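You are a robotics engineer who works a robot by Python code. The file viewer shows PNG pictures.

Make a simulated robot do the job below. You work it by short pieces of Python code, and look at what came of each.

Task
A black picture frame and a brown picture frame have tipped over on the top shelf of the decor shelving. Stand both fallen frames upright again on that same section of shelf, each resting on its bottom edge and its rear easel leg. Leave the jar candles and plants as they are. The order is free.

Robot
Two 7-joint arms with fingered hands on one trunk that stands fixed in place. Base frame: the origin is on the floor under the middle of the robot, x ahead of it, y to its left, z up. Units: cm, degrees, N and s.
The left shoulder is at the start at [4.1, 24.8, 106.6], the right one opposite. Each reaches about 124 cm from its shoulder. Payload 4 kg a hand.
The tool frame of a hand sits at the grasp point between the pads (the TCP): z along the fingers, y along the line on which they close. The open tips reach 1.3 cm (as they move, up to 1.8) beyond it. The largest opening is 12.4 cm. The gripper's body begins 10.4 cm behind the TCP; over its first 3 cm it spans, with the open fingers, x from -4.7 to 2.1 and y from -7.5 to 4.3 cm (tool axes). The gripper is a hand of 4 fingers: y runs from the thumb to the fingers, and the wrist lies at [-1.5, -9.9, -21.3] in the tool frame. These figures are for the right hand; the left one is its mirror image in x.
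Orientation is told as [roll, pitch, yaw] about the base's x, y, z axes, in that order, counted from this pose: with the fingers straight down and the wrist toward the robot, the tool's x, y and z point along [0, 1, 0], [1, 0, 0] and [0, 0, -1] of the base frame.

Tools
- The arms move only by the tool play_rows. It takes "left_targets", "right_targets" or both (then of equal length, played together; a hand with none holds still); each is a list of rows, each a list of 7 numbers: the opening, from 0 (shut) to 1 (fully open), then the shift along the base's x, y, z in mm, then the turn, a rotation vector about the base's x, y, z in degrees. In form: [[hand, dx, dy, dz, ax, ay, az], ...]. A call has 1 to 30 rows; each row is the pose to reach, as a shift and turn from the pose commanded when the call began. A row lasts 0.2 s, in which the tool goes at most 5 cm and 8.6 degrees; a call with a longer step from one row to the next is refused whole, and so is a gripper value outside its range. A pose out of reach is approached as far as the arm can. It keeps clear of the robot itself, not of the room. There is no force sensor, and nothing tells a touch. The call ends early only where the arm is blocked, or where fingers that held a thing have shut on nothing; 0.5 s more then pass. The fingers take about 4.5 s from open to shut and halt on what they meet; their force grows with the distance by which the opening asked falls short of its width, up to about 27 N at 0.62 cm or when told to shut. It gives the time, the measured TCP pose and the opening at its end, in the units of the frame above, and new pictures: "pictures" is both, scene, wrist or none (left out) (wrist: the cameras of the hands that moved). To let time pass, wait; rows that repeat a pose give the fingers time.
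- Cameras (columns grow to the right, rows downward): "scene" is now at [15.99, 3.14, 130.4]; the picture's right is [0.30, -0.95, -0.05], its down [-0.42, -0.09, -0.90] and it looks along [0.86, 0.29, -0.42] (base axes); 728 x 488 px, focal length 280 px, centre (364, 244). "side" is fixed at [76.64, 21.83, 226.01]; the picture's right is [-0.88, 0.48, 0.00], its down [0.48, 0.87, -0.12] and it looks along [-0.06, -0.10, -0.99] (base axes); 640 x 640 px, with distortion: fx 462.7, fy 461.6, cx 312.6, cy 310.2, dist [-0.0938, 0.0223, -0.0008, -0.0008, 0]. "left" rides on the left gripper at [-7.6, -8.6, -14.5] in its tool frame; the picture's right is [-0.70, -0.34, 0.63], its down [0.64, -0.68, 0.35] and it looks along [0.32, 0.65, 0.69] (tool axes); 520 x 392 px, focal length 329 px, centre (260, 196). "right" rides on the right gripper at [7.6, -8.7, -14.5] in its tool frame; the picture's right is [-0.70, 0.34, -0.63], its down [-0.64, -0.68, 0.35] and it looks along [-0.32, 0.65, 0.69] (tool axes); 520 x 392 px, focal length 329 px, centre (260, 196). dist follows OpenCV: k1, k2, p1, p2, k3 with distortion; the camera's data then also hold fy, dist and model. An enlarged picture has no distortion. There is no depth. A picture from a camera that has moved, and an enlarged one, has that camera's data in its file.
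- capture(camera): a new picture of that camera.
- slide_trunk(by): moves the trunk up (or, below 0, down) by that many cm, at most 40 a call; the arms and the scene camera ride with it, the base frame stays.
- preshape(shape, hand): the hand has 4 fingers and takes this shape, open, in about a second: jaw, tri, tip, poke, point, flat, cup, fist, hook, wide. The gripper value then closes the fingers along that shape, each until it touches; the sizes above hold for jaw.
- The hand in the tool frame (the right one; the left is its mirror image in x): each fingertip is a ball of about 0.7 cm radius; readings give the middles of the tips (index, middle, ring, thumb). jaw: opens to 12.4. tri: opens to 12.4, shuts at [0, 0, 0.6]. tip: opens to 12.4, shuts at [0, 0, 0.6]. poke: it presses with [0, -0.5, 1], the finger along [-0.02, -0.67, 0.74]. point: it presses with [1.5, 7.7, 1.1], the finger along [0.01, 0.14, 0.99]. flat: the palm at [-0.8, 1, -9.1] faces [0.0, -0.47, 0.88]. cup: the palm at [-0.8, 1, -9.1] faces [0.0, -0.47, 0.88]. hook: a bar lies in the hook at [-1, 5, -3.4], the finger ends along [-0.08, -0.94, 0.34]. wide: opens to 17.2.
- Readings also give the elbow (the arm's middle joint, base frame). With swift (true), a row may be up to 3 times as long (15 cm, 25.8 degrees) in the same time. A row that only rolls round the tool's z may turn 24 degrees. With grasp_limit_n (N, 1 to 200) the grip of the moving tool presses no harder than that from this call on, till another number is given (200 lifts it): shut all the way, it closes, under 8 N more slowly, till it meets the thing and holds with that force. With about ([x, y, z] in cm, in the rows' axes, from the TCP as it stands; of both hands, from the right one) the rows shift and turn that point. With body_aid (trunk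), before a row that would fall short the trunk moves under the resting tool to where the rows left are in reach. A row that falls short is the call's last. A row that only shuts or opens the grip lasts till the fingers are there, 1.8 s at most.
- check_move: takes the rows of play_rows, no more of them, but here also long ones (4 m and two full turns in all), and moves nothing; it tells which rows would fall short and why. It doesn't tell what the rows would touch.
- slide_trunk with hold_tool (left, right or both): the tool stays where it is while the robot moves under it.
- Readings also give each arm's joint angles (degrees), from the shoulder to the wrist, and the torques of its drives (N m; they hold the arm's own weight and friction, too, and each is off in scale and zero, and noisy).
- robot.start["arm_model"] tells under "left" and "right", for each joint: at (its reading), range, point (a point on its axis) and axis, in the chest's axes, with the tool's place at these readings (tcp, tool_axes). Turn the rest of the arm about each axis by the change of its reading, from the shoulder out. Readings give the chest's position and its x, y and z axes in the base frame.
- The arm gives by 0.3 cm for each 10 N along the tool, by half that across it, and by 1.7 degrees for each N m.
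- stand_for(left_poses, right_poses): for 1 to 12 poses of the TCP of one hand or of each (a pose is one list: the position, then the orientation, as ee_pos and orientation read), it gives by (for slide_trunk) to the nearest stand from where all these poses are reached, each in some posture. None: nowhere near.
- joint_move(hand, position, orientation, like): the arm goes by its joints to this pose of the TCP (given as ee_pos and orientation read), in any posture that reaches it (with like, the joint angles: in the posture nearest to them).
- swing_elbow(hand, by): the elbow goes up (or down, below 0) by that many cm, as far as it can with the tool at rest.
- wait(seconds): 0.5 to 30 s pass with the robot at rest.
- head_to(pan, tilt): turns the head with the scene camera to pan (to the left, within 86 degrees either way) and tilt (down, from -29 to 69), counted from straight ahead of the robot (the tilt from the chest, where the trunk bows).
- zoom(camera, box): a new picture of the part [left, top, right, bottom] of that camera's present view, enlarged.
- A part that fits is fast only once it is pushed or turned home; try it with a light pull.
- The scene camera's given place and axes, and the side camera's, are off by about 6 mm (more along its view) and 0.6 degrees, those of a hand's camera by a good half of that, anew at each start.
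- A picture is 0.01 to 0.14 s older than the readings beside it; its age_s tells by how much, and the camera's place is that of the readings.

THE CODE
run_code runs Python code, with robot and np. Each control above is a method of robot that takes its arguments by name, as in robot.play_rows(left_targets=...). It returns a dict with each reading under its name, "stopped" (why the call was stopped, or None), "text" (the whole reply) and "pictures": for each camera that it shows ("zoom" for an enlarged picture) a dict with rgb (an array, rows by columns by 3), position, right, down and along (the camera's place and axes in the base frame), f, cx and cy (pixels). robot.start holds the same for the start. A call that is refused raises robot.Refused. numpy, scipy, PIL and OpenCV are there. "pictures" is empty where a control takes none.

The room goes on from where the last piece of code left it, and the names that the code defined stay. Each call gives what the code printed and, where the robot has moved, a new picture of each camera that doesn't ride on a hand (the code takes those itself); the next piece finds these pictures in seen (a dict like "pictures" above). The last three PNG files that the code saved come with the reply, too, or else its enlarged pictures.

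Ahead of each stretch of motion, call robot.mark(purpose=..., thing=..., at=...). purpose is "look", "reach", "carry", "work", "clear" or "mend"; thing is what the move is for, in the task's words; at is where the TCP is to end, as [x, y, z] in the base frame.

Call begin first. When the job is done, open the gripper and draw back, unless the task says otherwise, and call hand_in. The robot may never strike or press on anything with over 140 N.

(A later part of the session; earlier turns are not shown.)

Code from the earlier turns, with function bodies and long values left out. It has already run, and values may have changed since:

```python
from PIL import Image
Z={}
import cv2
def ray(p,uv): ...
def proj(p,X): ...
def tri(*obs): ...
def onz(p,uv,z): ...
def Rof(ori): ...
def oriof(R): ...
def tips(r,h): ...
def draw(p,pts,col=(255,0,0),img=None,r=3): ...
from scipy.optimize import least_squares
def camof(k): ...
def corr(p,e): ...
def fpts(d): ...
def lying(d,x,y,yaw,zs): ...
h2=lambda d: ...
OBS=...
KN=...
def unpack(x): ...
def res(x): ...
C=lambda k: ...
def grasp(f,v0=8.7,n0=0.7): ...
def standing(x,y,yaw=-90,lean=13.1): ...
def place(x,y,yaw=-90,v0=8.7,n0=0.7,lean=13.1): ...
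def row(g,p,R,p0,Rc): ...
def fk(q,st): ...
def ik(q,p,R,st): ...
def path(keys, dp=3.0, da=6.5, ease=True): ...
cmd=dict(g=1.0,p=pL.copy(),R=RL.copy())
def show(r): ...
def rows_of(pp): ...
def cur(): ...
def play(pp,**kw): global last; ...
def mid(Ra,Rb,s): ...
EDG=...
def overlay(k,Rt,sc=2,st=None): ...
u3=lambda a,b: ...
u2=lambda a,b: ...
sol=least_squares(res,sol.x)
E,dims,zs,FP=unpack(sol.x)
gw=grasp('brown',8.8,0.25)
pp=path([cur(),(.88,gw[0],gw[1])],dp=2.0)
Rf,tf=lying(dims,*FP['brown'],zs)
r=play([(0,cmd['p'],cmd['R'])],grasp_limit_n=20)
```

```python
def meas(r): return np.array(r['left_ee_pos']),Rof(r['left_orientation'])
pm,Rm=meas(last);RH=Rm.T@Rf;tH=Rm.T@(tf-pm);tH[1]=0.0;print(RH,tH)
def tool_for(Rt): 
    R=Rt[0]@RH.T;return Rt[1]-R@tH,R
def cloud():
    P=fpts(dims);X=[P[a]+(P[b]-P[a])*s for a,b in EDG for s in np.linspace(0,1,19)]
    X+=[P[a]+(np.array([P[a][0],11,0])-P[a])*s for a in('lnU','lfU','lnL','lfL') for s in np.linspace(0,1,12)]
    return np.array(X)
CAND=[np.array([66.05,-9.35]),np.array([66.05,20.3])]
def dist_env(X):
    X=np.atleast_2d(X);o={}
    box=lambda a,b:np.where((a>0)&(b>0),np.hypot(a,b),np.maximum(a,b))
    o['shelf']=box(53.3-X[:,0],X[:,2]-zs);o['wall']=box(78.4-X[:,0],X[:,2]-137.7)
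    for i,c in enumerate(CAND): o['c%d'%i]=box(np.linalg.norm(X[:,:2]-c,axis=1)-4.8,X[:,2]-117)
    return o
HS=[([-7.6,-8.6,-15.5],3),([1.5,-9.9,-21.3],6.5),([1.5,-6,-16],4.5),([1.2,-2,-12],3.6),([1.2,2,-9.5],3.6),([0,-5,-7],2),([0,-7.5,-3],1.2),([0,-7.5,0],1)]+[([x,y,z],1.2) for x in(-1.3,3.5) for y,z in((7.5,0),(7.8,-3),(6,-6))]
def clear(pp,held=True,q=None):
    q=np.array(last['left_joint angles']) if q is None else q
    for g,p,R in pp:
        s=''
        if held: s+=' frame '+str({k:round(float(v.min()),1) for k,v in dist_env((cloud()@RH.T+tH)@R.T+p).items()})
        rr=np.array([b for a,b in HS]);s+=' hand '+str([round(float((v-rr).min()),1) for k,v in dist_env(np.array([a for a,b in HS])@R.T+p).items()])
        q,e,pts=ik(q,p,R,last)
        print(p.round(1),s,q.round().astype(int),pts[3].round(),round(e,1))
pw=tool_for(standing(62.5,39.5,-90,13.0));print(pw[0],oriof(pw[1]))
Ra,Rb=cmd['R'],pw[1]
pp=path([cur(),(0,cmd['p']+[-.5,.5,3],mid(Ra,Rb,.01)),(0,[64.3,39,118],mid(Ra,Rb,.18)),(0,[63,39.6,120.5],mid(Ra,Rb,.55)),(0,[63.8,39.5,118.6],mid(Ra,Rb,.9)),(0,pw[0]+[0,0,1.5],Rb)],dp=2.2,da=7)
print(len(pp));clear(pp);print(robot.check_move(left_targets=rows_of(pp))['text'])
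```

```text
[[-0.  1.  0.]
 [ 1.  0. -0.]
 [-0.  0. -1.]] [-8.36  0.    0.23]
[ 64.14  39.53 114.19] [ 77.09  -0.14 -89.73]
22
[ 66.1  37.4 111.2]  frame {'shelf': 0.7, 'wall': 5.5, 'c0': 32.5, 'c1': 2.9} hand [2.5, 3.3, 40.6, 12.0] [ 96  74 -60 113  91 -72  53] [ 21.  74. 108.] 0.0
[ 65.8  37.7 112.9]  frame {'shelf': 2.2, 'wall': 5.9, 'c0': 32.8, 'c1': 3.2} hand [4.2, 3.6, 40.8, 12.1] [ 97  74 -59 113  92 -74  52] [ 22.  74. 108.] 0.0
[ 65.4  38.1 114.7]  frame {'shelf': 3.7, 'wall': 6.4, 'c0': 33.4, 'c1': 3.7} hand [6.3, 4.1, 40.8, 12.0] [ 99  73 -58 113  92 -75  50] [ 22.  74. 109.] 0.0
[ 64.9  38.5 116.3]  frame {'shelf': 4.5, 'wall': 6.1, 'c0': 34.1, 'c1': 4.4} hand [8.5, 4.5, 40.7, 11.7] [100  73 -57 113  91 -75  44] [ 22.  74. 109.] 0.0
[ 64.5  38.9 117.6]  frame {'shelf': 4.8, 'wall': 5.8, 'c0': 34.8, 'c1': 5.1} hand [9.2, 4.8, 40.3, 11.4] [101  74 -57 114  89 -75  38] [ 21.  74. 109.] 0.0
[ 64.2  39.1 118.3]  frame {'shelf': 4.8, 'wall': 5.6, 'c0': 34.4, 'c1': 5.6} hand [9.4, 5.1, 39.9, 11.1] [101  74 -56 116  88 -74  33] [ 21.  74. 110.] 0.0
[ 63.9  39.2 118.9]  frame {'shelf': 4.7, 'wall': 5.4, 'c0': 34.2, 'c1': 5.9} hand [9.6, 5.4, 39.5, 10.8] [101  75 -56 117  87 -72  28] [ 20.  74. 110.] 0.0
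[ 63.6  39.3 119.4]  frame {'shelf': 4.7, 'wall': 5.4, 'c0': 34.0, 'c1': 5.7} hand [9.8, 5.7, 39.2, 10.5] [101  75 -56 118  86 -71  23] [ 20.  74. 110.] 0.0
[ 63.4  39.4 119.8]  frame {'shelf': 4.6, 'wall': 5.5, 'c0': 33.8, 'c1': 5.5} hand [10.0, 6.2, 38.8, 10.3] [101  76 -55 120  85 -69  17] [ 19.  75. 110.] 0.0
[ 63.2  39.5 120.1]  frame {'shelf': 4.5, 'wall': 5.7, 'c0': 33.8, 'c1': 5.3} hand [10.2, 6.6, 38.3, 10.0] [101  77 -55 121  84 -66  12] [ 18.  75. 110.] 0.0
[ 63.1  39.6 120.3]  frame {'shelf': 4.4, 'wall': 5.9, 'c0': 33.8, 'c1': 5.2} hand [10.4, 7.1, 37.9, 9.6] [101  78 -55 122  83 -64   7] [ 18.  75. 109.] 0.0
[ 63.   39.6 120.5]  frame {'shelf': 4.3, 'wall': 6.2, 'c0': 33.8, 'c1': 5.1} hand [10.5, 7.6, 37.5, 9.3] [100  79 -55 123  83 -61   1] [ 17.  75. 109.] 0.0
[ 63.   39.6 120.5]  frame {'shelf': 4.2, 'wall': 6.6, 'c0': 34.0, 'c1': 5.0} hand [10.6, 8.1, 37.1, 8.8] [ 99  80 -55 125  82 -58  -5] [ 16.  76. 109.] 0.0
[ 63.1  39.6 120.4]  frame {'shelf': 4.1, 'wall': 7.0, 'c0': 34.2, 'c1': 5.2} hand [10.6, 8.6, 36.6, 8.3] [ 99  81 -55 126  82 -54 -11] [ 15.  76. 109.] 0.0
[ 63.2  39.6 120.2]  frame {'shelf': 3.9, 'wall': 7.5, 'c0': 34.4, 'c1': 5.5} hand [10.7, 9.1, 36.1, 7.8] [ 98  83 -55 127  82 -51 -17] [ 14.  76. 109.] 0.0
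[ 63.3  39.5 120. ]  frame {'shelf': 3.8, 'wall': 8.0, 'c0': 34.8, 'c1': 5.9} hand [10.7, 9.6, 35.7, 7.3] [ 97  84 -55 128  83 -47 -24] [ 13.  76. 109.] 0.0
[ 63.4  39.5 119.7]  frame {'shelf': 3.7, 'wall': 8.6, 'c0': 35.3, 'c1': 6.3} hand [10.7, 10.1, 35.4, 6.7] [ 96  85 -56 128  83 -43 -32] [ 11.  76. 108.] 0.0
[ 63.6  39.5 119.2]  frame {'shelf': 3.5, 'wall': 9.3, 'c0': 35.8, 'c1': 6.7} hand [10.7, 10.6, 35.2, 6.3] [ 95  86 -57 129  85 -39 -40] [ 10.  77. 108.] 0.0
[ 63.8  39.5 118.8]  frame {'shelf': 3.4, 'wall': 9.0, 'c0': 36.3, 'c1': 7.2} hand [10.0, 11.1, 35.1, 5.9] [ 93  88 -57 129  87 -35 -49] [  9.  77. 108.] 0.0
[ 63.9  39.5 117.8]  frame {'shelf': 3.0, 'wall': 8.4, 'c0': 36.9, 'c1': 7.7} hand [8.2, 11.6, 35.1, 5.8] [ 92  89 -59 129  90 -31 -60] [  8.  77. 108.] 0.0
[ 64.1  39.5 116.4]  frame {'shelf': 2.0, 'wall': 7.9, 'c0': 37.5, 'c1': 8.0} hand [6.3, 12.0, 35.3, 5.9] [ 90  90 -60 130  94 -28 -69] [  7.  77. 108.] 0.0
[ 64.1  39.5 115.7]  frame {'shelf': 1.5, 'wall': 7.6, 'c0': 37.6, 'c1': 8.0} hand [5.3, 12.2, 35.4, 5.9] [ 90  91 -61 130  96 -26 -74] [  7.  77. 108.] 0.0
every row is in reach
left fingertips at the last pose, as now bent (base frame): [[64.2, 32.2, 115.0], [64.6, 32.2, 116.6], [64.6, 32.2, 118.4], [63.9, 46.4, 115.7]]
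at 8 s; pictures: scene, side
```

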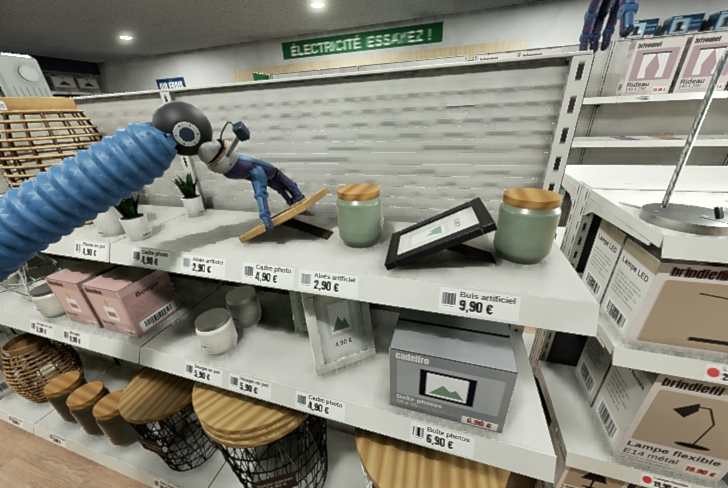

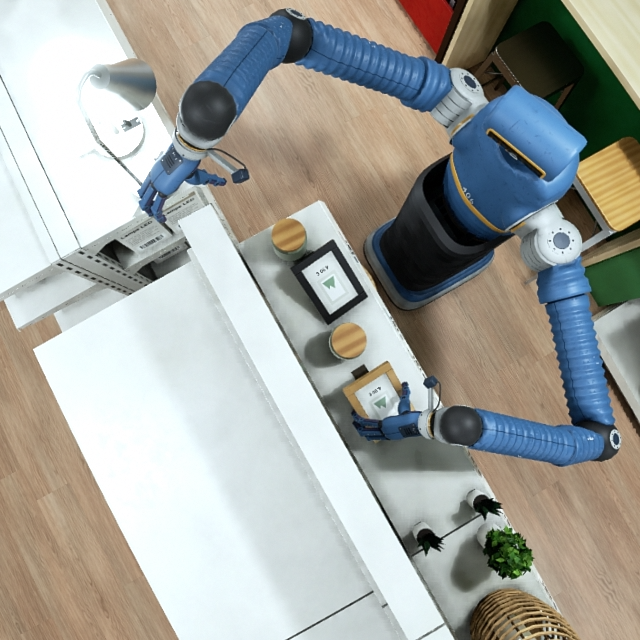

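```python
robot.mark(purpose='carry',thing='brown picture frame',at=[float(v) for v in pw[0]])
r=play(pp)
def heldpose(r):
    p,R=meas(r);return R@RH,R@tH+p
Z['left4']=robot.capture(camera='left')['pictures']['left']
Z['s6']=robot.zoom(camera='scene',box=[180,135,370,262])['pictures']['zoom']
Z['t6']=robot.zoom(camera='side',box=[326,348,446,468])['pictures']['zoom']
overlay('left4',heldpose(last),2,last).save('a.png')
overlay('s6',heldpose(last),2,last).save('b.png')
overlay('t6',heldpose(last),2,last).save('c.png')
```

```text
stopped stopped in row 4 (left hand): the held thing left the tool; the commanded pose is now the measured one t 9.3
  left_ee_pos [64.86, 38.24, 115.99]
  left_orientation [-20.9, -5.7, -2.3]
  left_finger_gap 7.66
  left_fingertips [[-0.72, 3.29, 0.41], [0.84, 4.08, 0.32], [2.52, 6.15, 0.04], [-0.05, -3.06, 0.96]]
  left_joint angles [99.6, 73.3, -56.4, 114.0, 90.9, -76.4, 46.6]
  left_joint torques [25.41, -2.27, 21.76, -4.27, -0.93, 0.11, 0.42]
  left_elbow [21.83, 73.68, 109.45]
  right_ee_pos [81.36, -18.96, 139.27]
  chest position [0.64, 0.14, 107.16]
  cmd [ 64.14  39.53 115.69] [ 77.09  -0.14 -89.73]
time_s: 9.3
left_ee_pos: [64.86, 38.24, 115.99]
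left_orientation: [-20.9, -5.7, -2.3]
left_finger_gap: 7.66
left_shape: wide
left_fingertips: [[-0.72, 3.29, 0.41], [0.84, 4.08, 0.32], [2.52, 6.15, 0.04], [-0.05, -3.06, 0.96]]
left_joint angles: [99.6, 73.3, -56.4, 114.0, 90.9, -76.4, 46.6]
left_joint torques: [25.41, -2.27, 21.76, -4.27, -0.93, 0.11, 0.42]
left_elbow: [21.83, 73.68, 109.45]
right_ee_pos: [81.36, -18.96, 139.27]
right_orientation: [-0.1, 0.1, 0.0]
right_finger_gap: 12.38
right_shape: jaw
right_fingertips: [[0.83, 6.92, 0.5], [-0.95, 6.94, 0.48], [-2.69, 6.97, -0.02], [0.01, -6.91, 0.05]]
right_joint angles: [128.7, 29.7, -73.7, 70.2, -100.1, 99.9, -141.3]
right_joint torques: [43.54, -8.0, 11.62, -1.31, -0.58, -0.71, 0.01]
right_elbow: [43.95, -47.55, 131.44]
left joints allow a turn about the tool's z of: [190.0, -150.0]
trunk travel left (down, up): [-23.1, 24.7]
chest position: [0.64, 0.14, 107.16]
chest axes: [[0.9885, -0.0003, -0.1511], [0.0, 1.0, -0.002], [0.1511, 0.0019, 0.9885]]
head pan, tilt: [17.6, 16.7]
stopped in row 4 (left hand): the held thing left the tool; the commanded pose is now the measured one
at 10 s; pictures: scene, side, a.png, b.png, c.png
```

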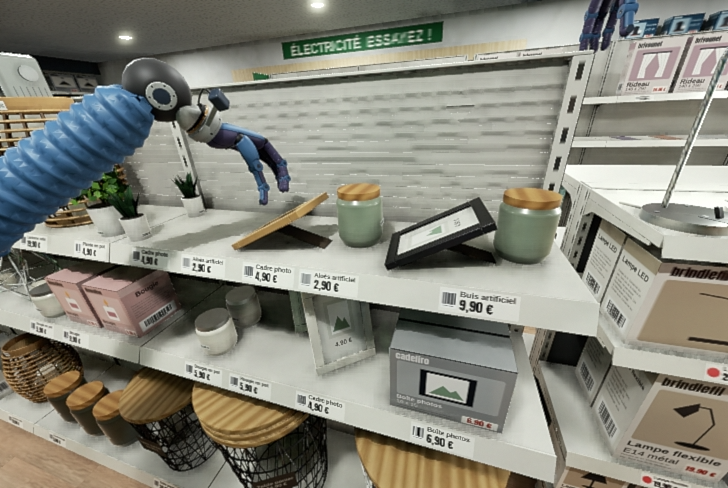

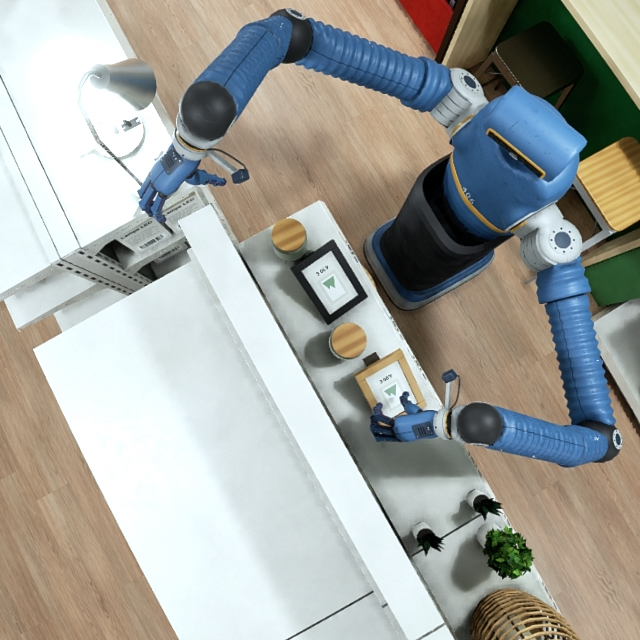

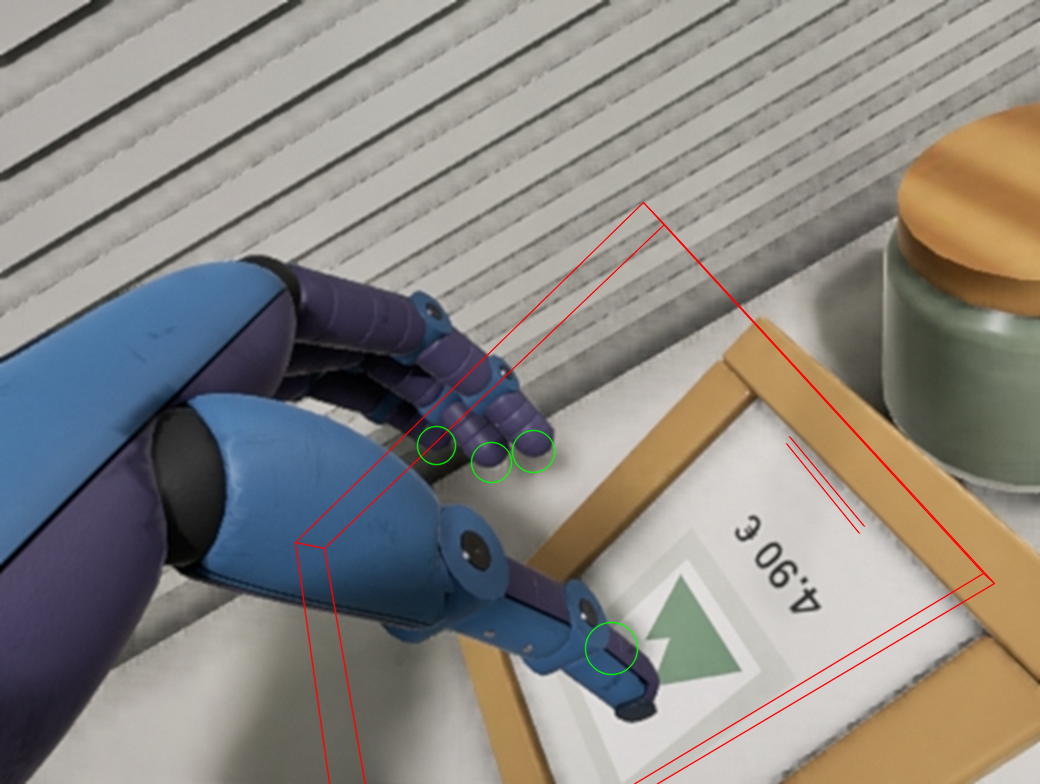

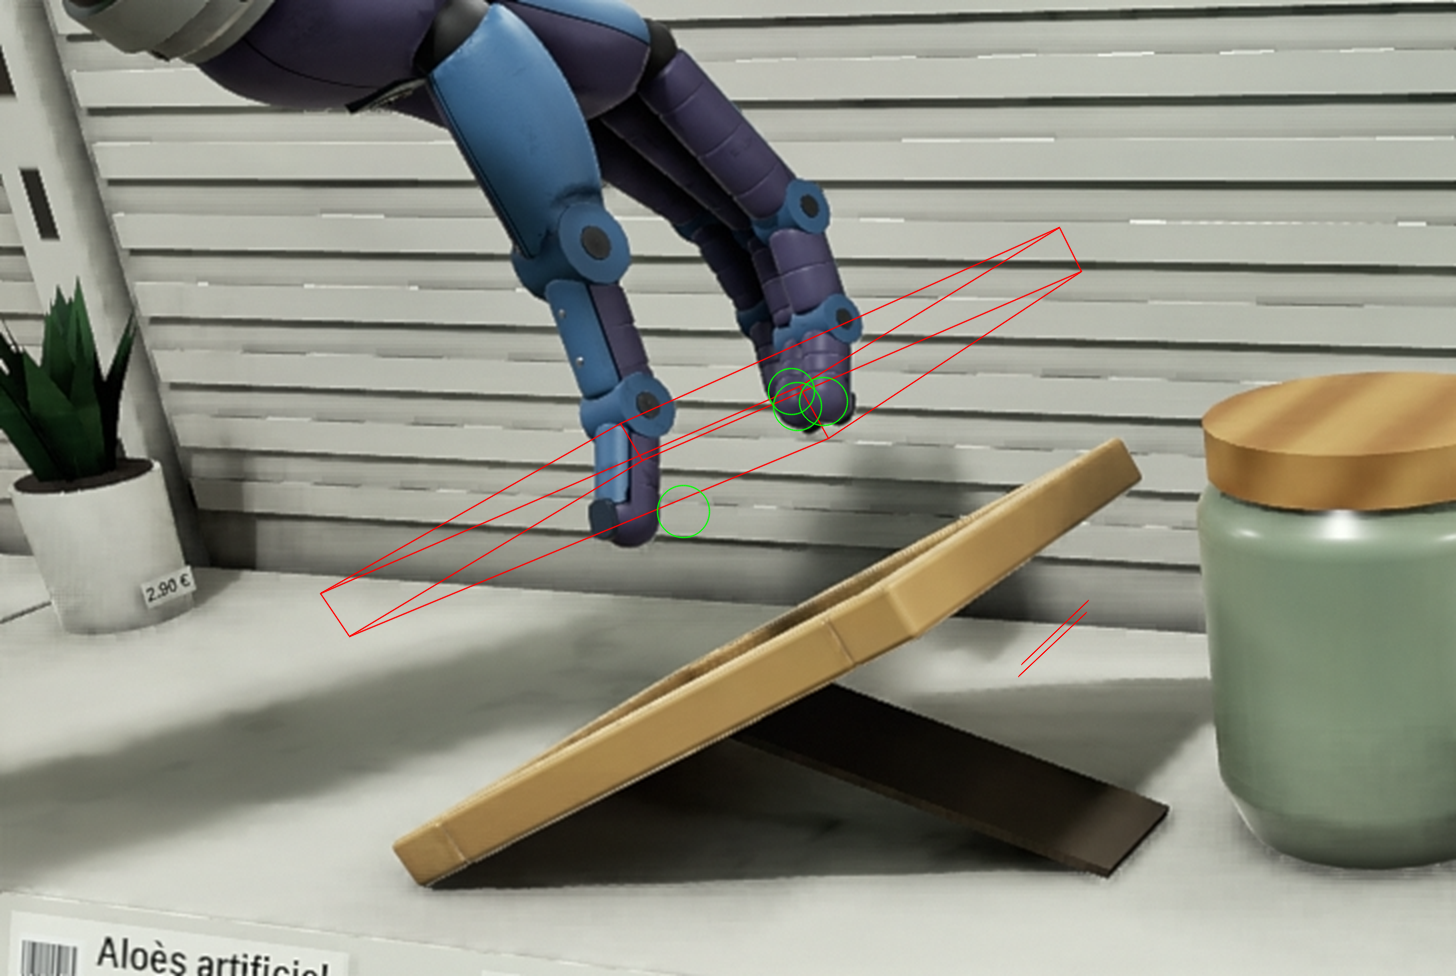

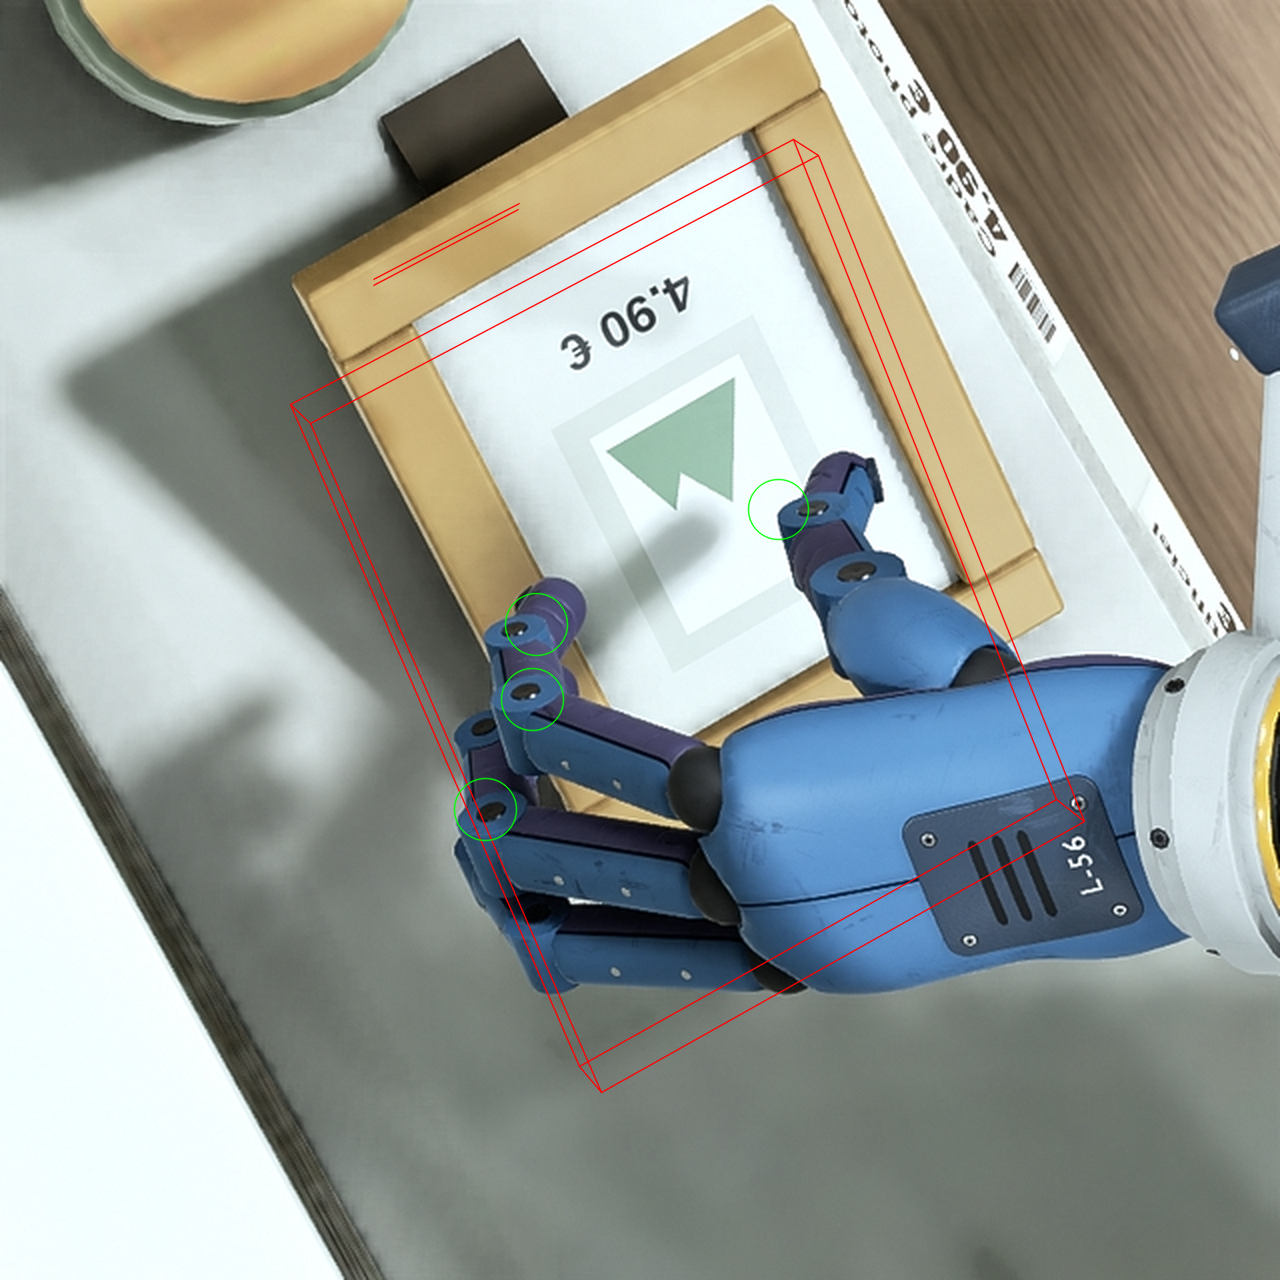

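```python
pm,Rm=meas(last);cmd.update(g=0,p=pm.copy(),R=Rm.copy())
def play(pp,**kw):
    global last
    last=robot.play_rows(left_targets=rows_of(pp),**kw)
    cmd.update(g=pp[-1][0],p=np.array(pp[-1][1]),R=np.array(pp[-1][2]))
    if last['stopped']:
        a,b=meas(last);cmd.update(p=a,R=b)
    show(last);print('  cmd',cmd['p'],oriof(cmd['R']))
    return last
pg,Rg=np.array([65.96,36.9,110.53]),Rof([-26.8,.3,2.6])
for n,a,b,c in [('idx DIP',(900,341),(470,319),None),('idx PIP',(814,216),(408,286),None),('th IP',(515,516),(625,755),(418,211)),('th MCP',(481,303),(483,635),(408,260))]:
    ob=[(C('s5'),u2(*a)),(C('left3'),u2(*b))]+([(C('t5'),c)] if c else [])
    X,e=tri(*ob);print(n,Rg.T@(X-pg),e)
def fit_lying(obs,x0):
    P=fpts(dims)
    def f(x):
        R,t=lying(dims,*x,zs);r=[]
        for k,o in obs:
            p=C(k)
            for n,uv in o.items():
                X=R@P[n]+t;r+=list((proj(p,X)[0]-uv)*((X-p['position'])@p['along'])/p['f'])
        return r
    s=least_squares(f,x0);print('rms',np.sqrt(np.mean(s.fun**2)));return s.x
FB=fit_lying([('s6',dict(bnF=u2(886,584),bnB=u2(918,638),bfF=u2(1118,437),bfB=u2(1143,479),tnF=u2(391,843),tnB=u2(422,888),lnU=u2(1113,864),lfU=u2(1168,806))),('t6',dict(bnF=u2(793,22),bnB=u2(773,3),bfF=u2(303,297),bfB=u2(290,278),tnF=u2(1066,609),lnU=u2(520,38),lfU=u2(380,116)))],FP['brown'])
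print(FB,FP['brown'])
a=Image.fromarray(Z['s4']['rgb']).crop((150,100,520,400)).resize((1110,900),Image.LANCZOS);b=Image.fromarray(Z['s5']['rgb']).crop((150,100,520,400)).resize((1110,900),Image.LANCZOS)
Image.blend(a,b,.5).save('a.png')
Image.blend(Image.fromarray(Z['left2']['rgb']),Image.fromarray(Z['left3']['rgb']),.5).resize((1560,1176),Image.LANCZOS).save('b.png')
r=robot.capture(camera='left');print(r['text'])
```

```text
idx DIP [-1.42  7.5  -1.78] [0.03, 0.03]
idx PIP [-1.62  6.73 -4.95] [0.01, 0.01]
th IP [-0.85 -6.39 -2.7 ] [0.03, 0.07, 0.09]
th MCP [-1.28 -4.39 -6.24] [0.02, 0.05, 0.04]
rms 0.047953742905754604
[62.46 27.97 -0.05] [66.6  29.36  2.53]
taken
at 12 s; pictures: a.png, b.png
```

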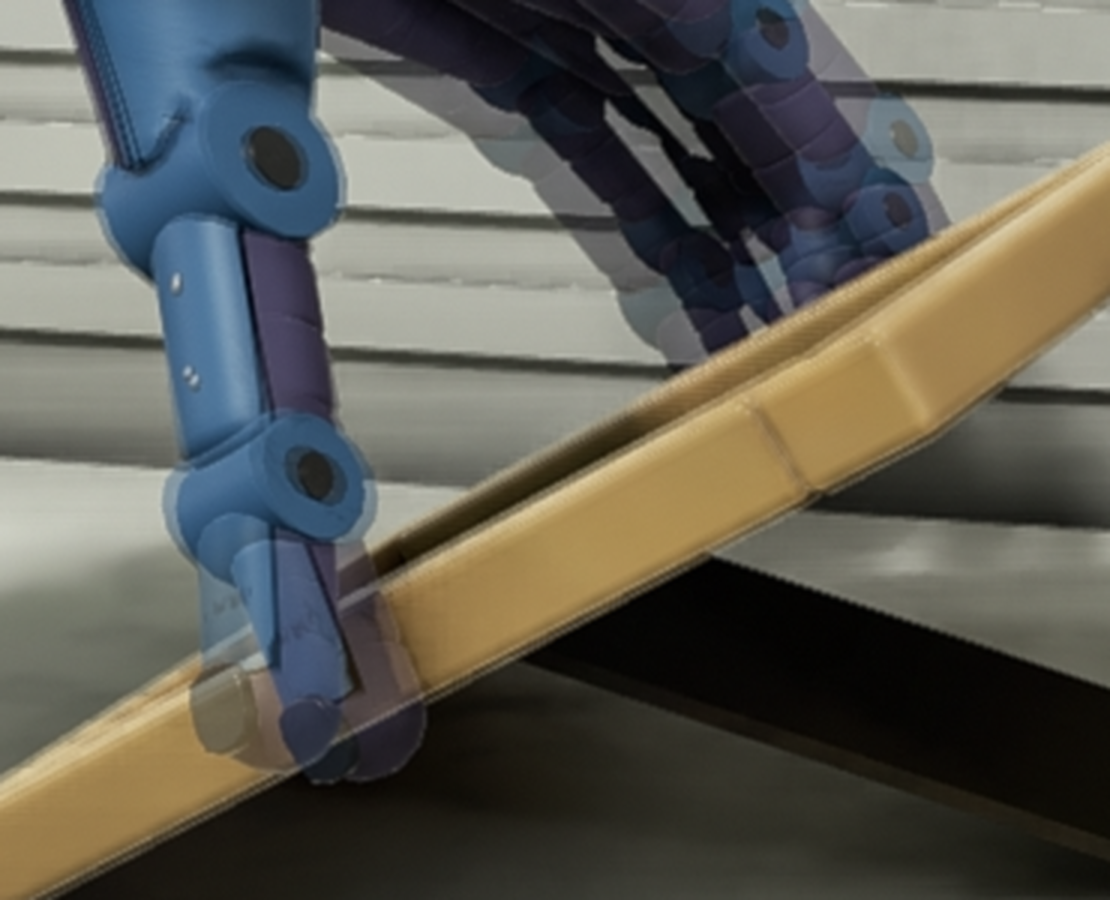

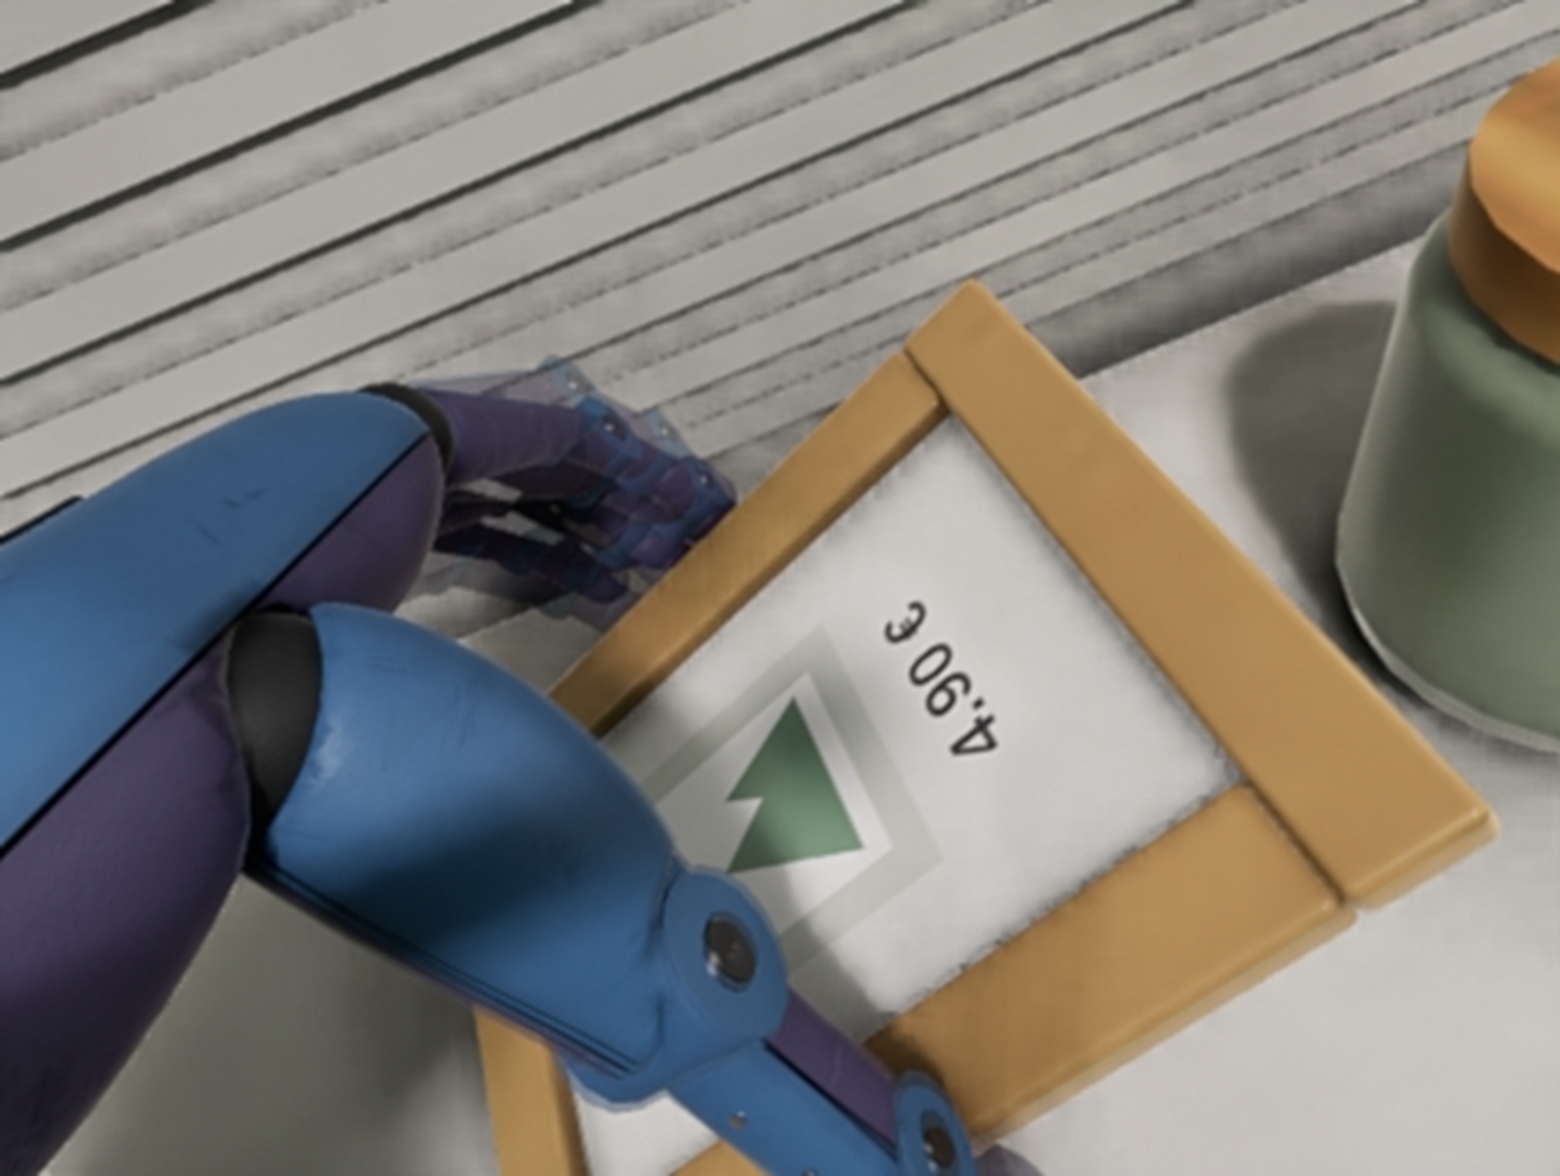

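```python
Z['left5']=robot.capture(camera='left')['pictures']['left']
Z['s7']=robot.zoom(camera='scene',box=[180,105,345,215])['pictures']['zoom']
Z['t7']=robot.zoom(camera='side',box=[355,355,465,465])['pictures']['zoom']
print(robot.check_move(left_targets=[[0,0,0,0,0,0,0]])['text'])
overlay('left5',None,2).save('a.png');overlay('s7',None,2).save('b.png');overlay('t7',None,2).save('c.png')
```

```text
every row is in reach
left fingertips at the last pose, as now bent (base frame): [[65.2, 37.2, 115.9], [65.5, 38.8, 115.3], [67.4, 40.4, 115.4], [63.3, 38.0, 115.3]]
at 12 s; pictures: scene, side, a.png, b.png, c.png
```

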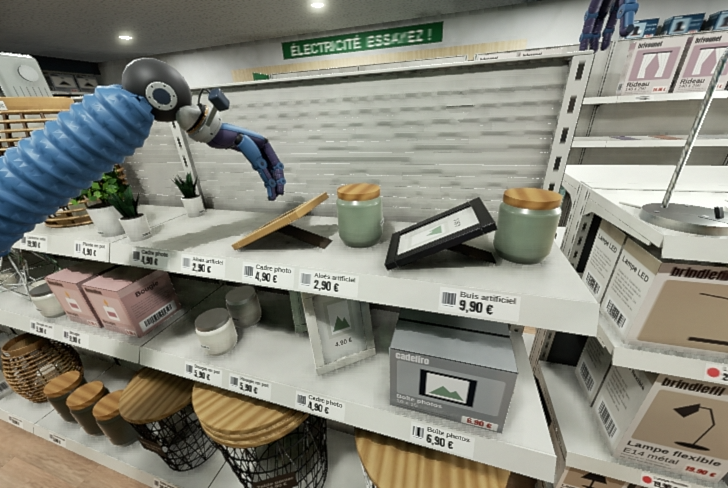

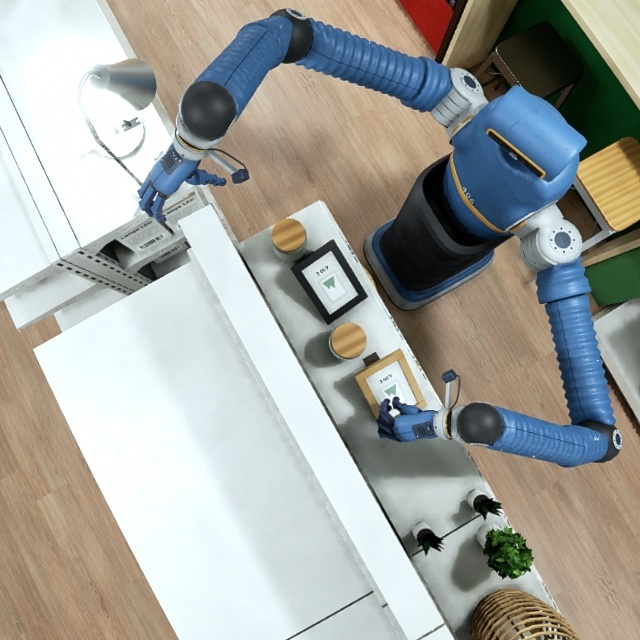

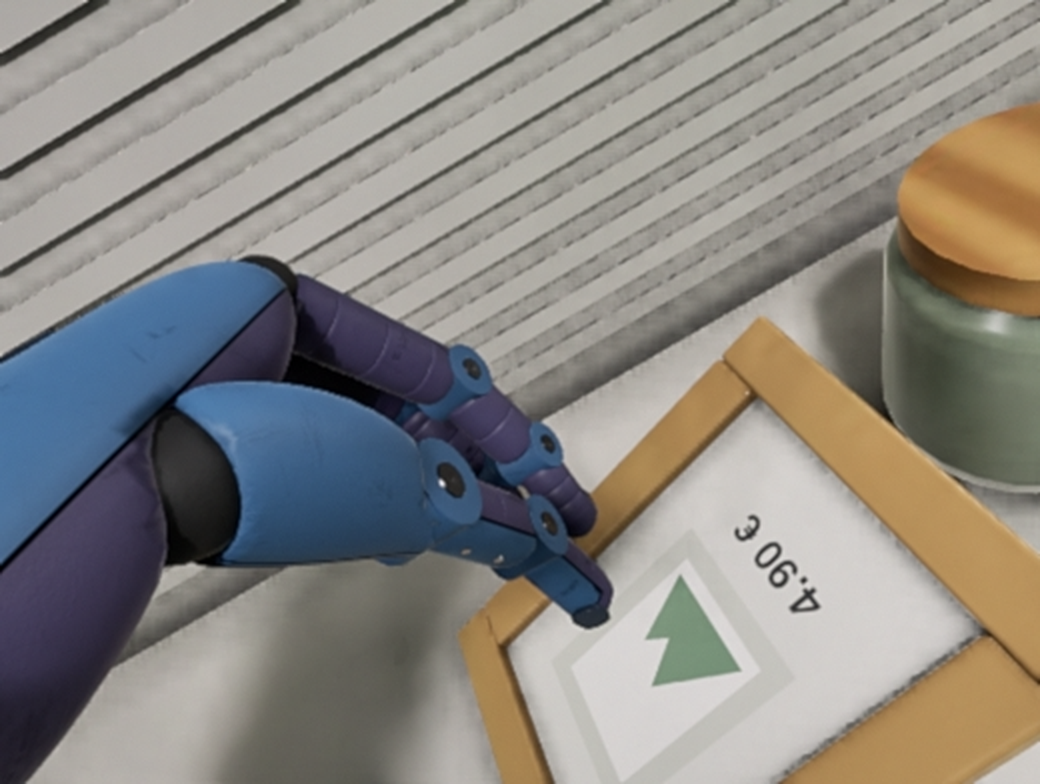

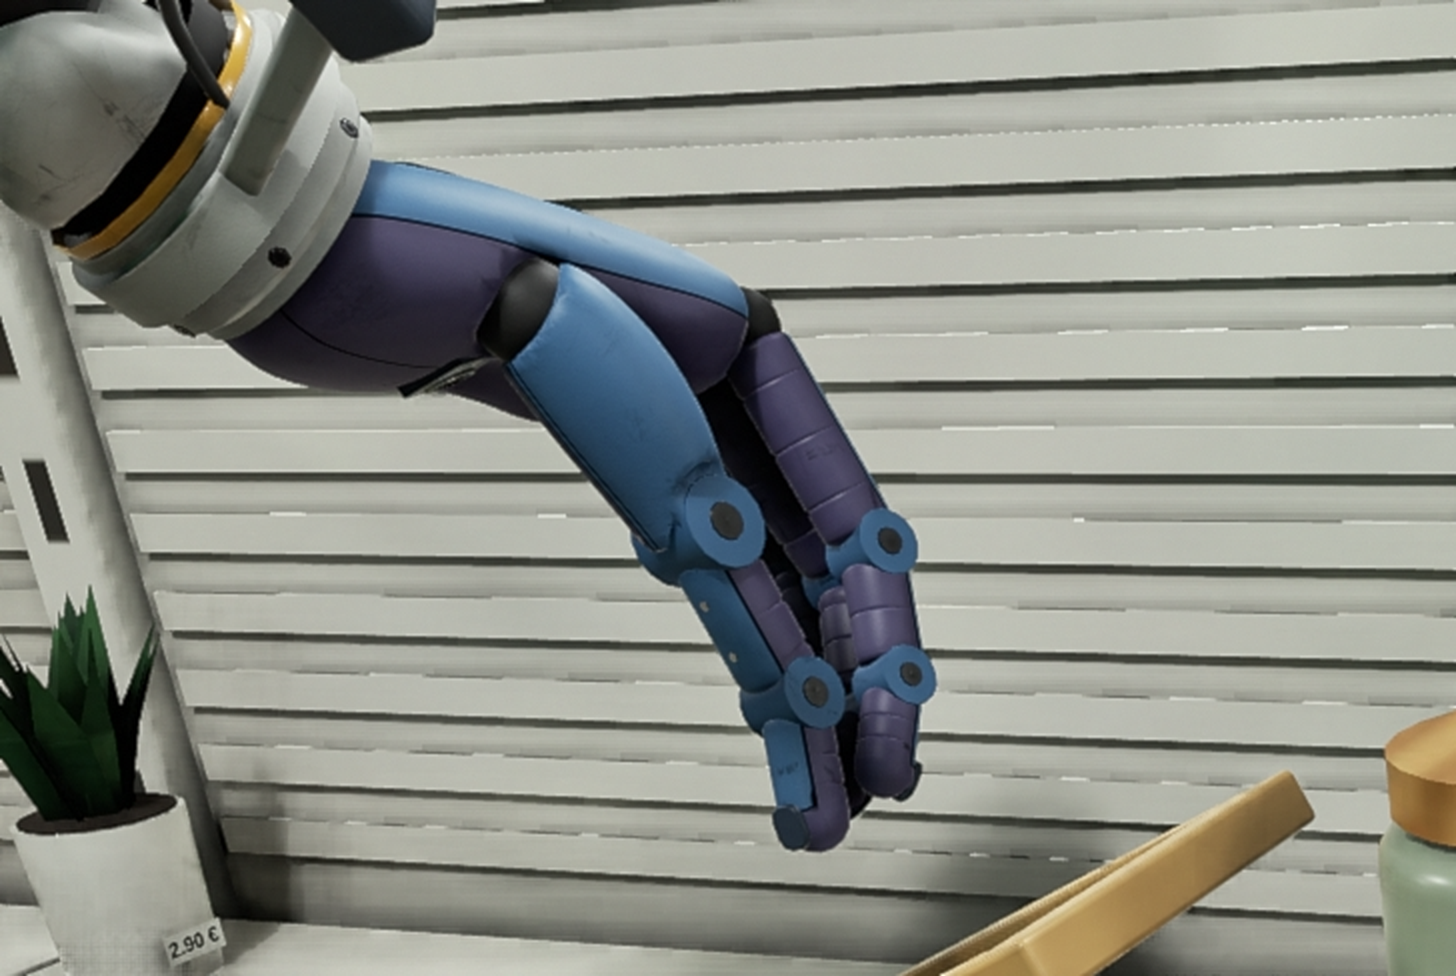

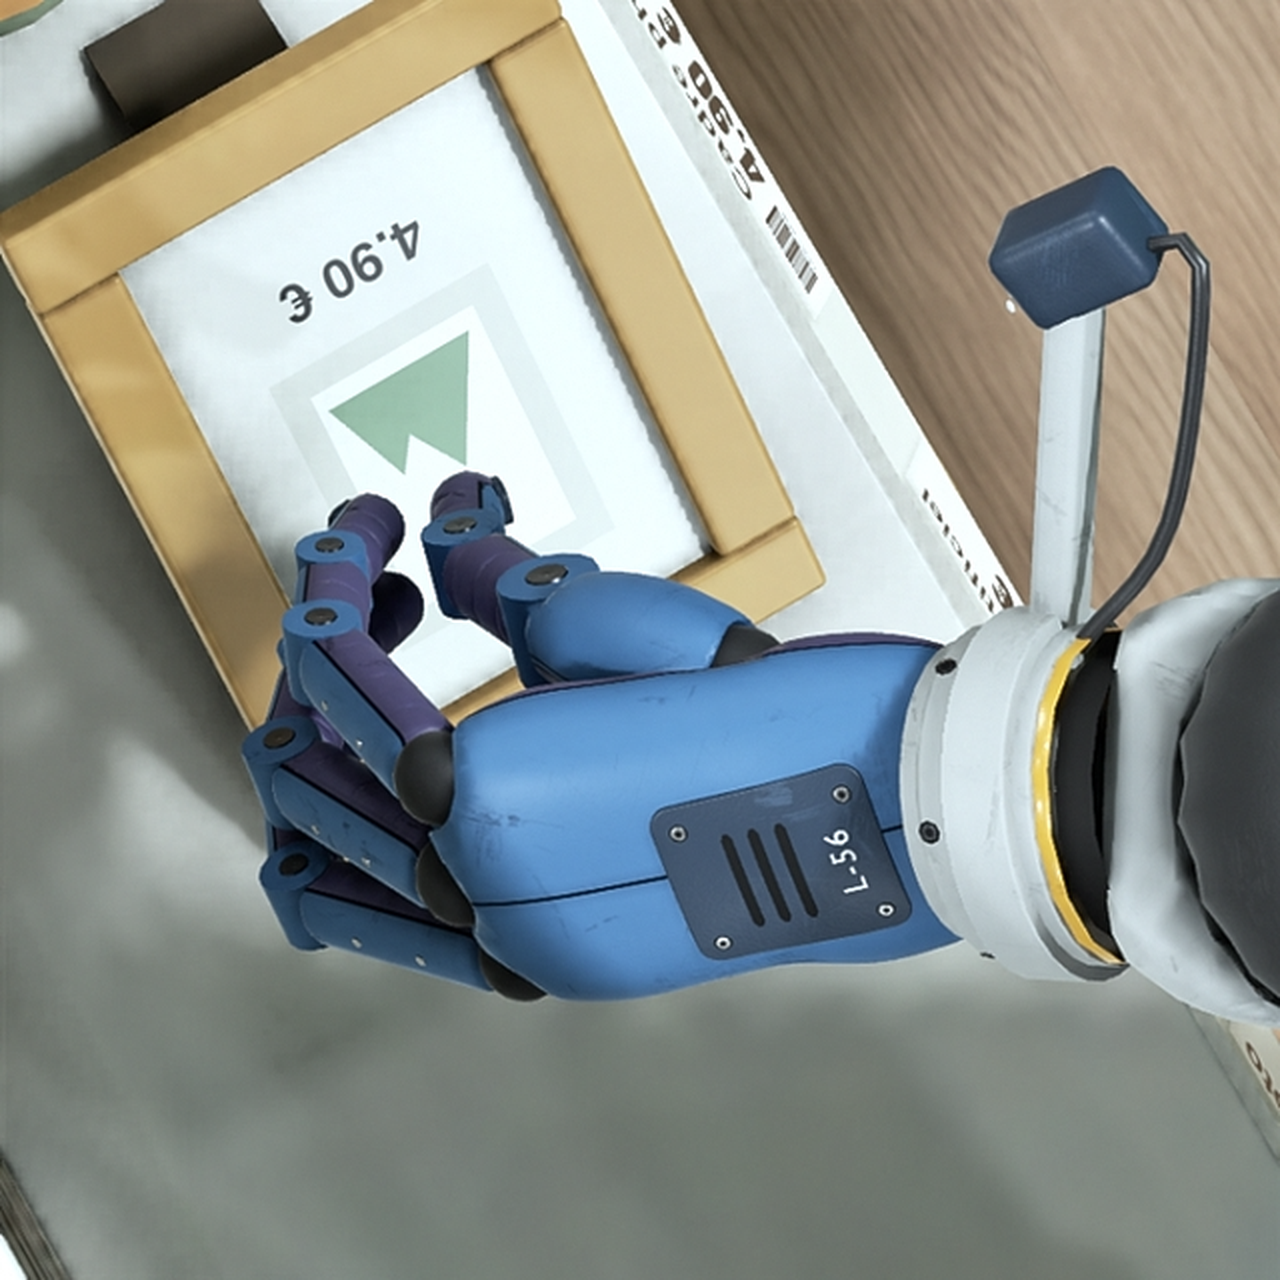

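```python
for n,a,b,c in [('idx tip',(884,770),(577,514),(370,523)),('idx DIP',(911,674),(547,443),(327,544)),('idx PIP',(889,540),(471,369),(320,615)),('idx MCP',(745,322),(268,292),(440,778)),('th tip',(820,822),(590,593),(462,503)),('th IP',(815,691),(548,523),(459,526)),('th MCP',(727,520),(450,479),(545,573)),('th CMC',(527,310),(222,490),None)]:
    ob=[(C('s7'),u2(*a)),(C('left5'),u2(*b))]+([(C('t7'),u2(*c))] if c else [])
    X,e=tri(*ob);print(n,Rm.T@(X-pm),e)
print((np.array([[65.2, 37.2, 115.9], [65.5, 38.8, 115.3], [67.4, 40.4, 115.4], [63.3, 38.0, 115.3]])-pm)@Rm)
print('mid-open')
for n,a,b,c in [('idx tip',(825,400),(533,437),(555,607)),('idx DIP',(843,318),(504,369),(516,629)),('idx PIP',(808,205),(433,311),(524,691)),('th tip',(631,519),(640,686),(836,480)),('th IP',(647,404),(586,609),(812,509)),('th MCP',(595,242),(474,549),(855,571))]:
    X,e=tri((C('s6'),u2(*a)),(C('left4'),u2(*b)),(C('t6'),u2(*c)));print(n,Rm.T@(X-pm),e)
def onplane(p,uv,p0,n):
    o,d=ray(p,uv);return o+d*((p0-o)@n)/(d@n)
for n,c,x in [('mid PIP',(278,738),0.1),('ring PIP',(290,863),2.3)]: print(n,Rm.T@(onplane(C('t7'),u2(*c),pm+Rm[:,0]*x,Rm[:,0])-pm))
# recess depth of the picture in the black frame
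Rk,tk=lying(dims,*FP['black'],zs)
for uv in [(1066,152),(1080,183),(238,505),(246,530)]: print(Rk.T@(onplane(C('s1'),u2(*uv),tk+Rk[:,0]*4.5,Rk[:,0])-tk))
print('rail',onz(C('t7'),u2(597,0),zs),onz(C('t7'),u2(660,0),zs-4),onz(C('t7'),u2(660,0),zs))
Z['s8']=robot.zoom(camera='scene',box=[510,260,632,342])['pictures']['zoom']
```

```text
idx tip [-1.    0.37  0.41] [0.14, 0.16, 0.04]
idx DIP [-1.94  1.77 -1.24] [0.12, 0.14, 0.03]
idx PIP [-2.21  3.11 -4.1 ] [0.11, 0.13, 0.04]
idx MCP [-1.27  3.47 -9.63] [0.09, 0.25, 0.17]
th tip [-0.22 -1.67  0.72] [0.07, 0.1, 0.04]
th IP [-1.28 -0.73 -1.91] [0.1, 0.14, 0.06]
th MCP [-1.72 -0.94 -5.96] [0.11, 0.15, 0.05]
th CMC [ -1.75  -2.93 -11.13] [0.22, 0.22]
[[-0.91  0.37  0.48]
 [ 0.81  0.55  0.49]
 [ 2.41  2.38 -0.03]
 [-0.09 -1.61  0.61]]
mid-open
idx tip [-1.1   3.04  0.11] [0.27, 0.36, 0.23]
idx DIP [-2.04  4.38 -1.63] [0.29, 0.36, 0.2]
idx PIP [-2.21  5.23 -4.58] [0.19, 0.22, 0.07]
th tip [-0.25 -4.54  0.55] [0.35, 0.32, 0.07]
th IP [-1.16 -3.08 -1.79] [0.21, 0.16, 0.05]
th MCP [-1.58 -2.37 -5.74] [0.12, 0.08, 0.08]
mid PIP [ 0.1   4.76 -3.53]
ring PIP [ 2.3   5.68 -4.16]
[4.5  2.02 1.35]
[4.5  2.01 0.81]
[ 4.5  15.82  1.37]
[ 4.5  15.9   0.92]
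rail [ 53.6   30.92 105.99] [ 51.54  31.95 101.99] [ 52.34  31.63 105.99]
at 12 s; pictures: 050_zoom.png
```

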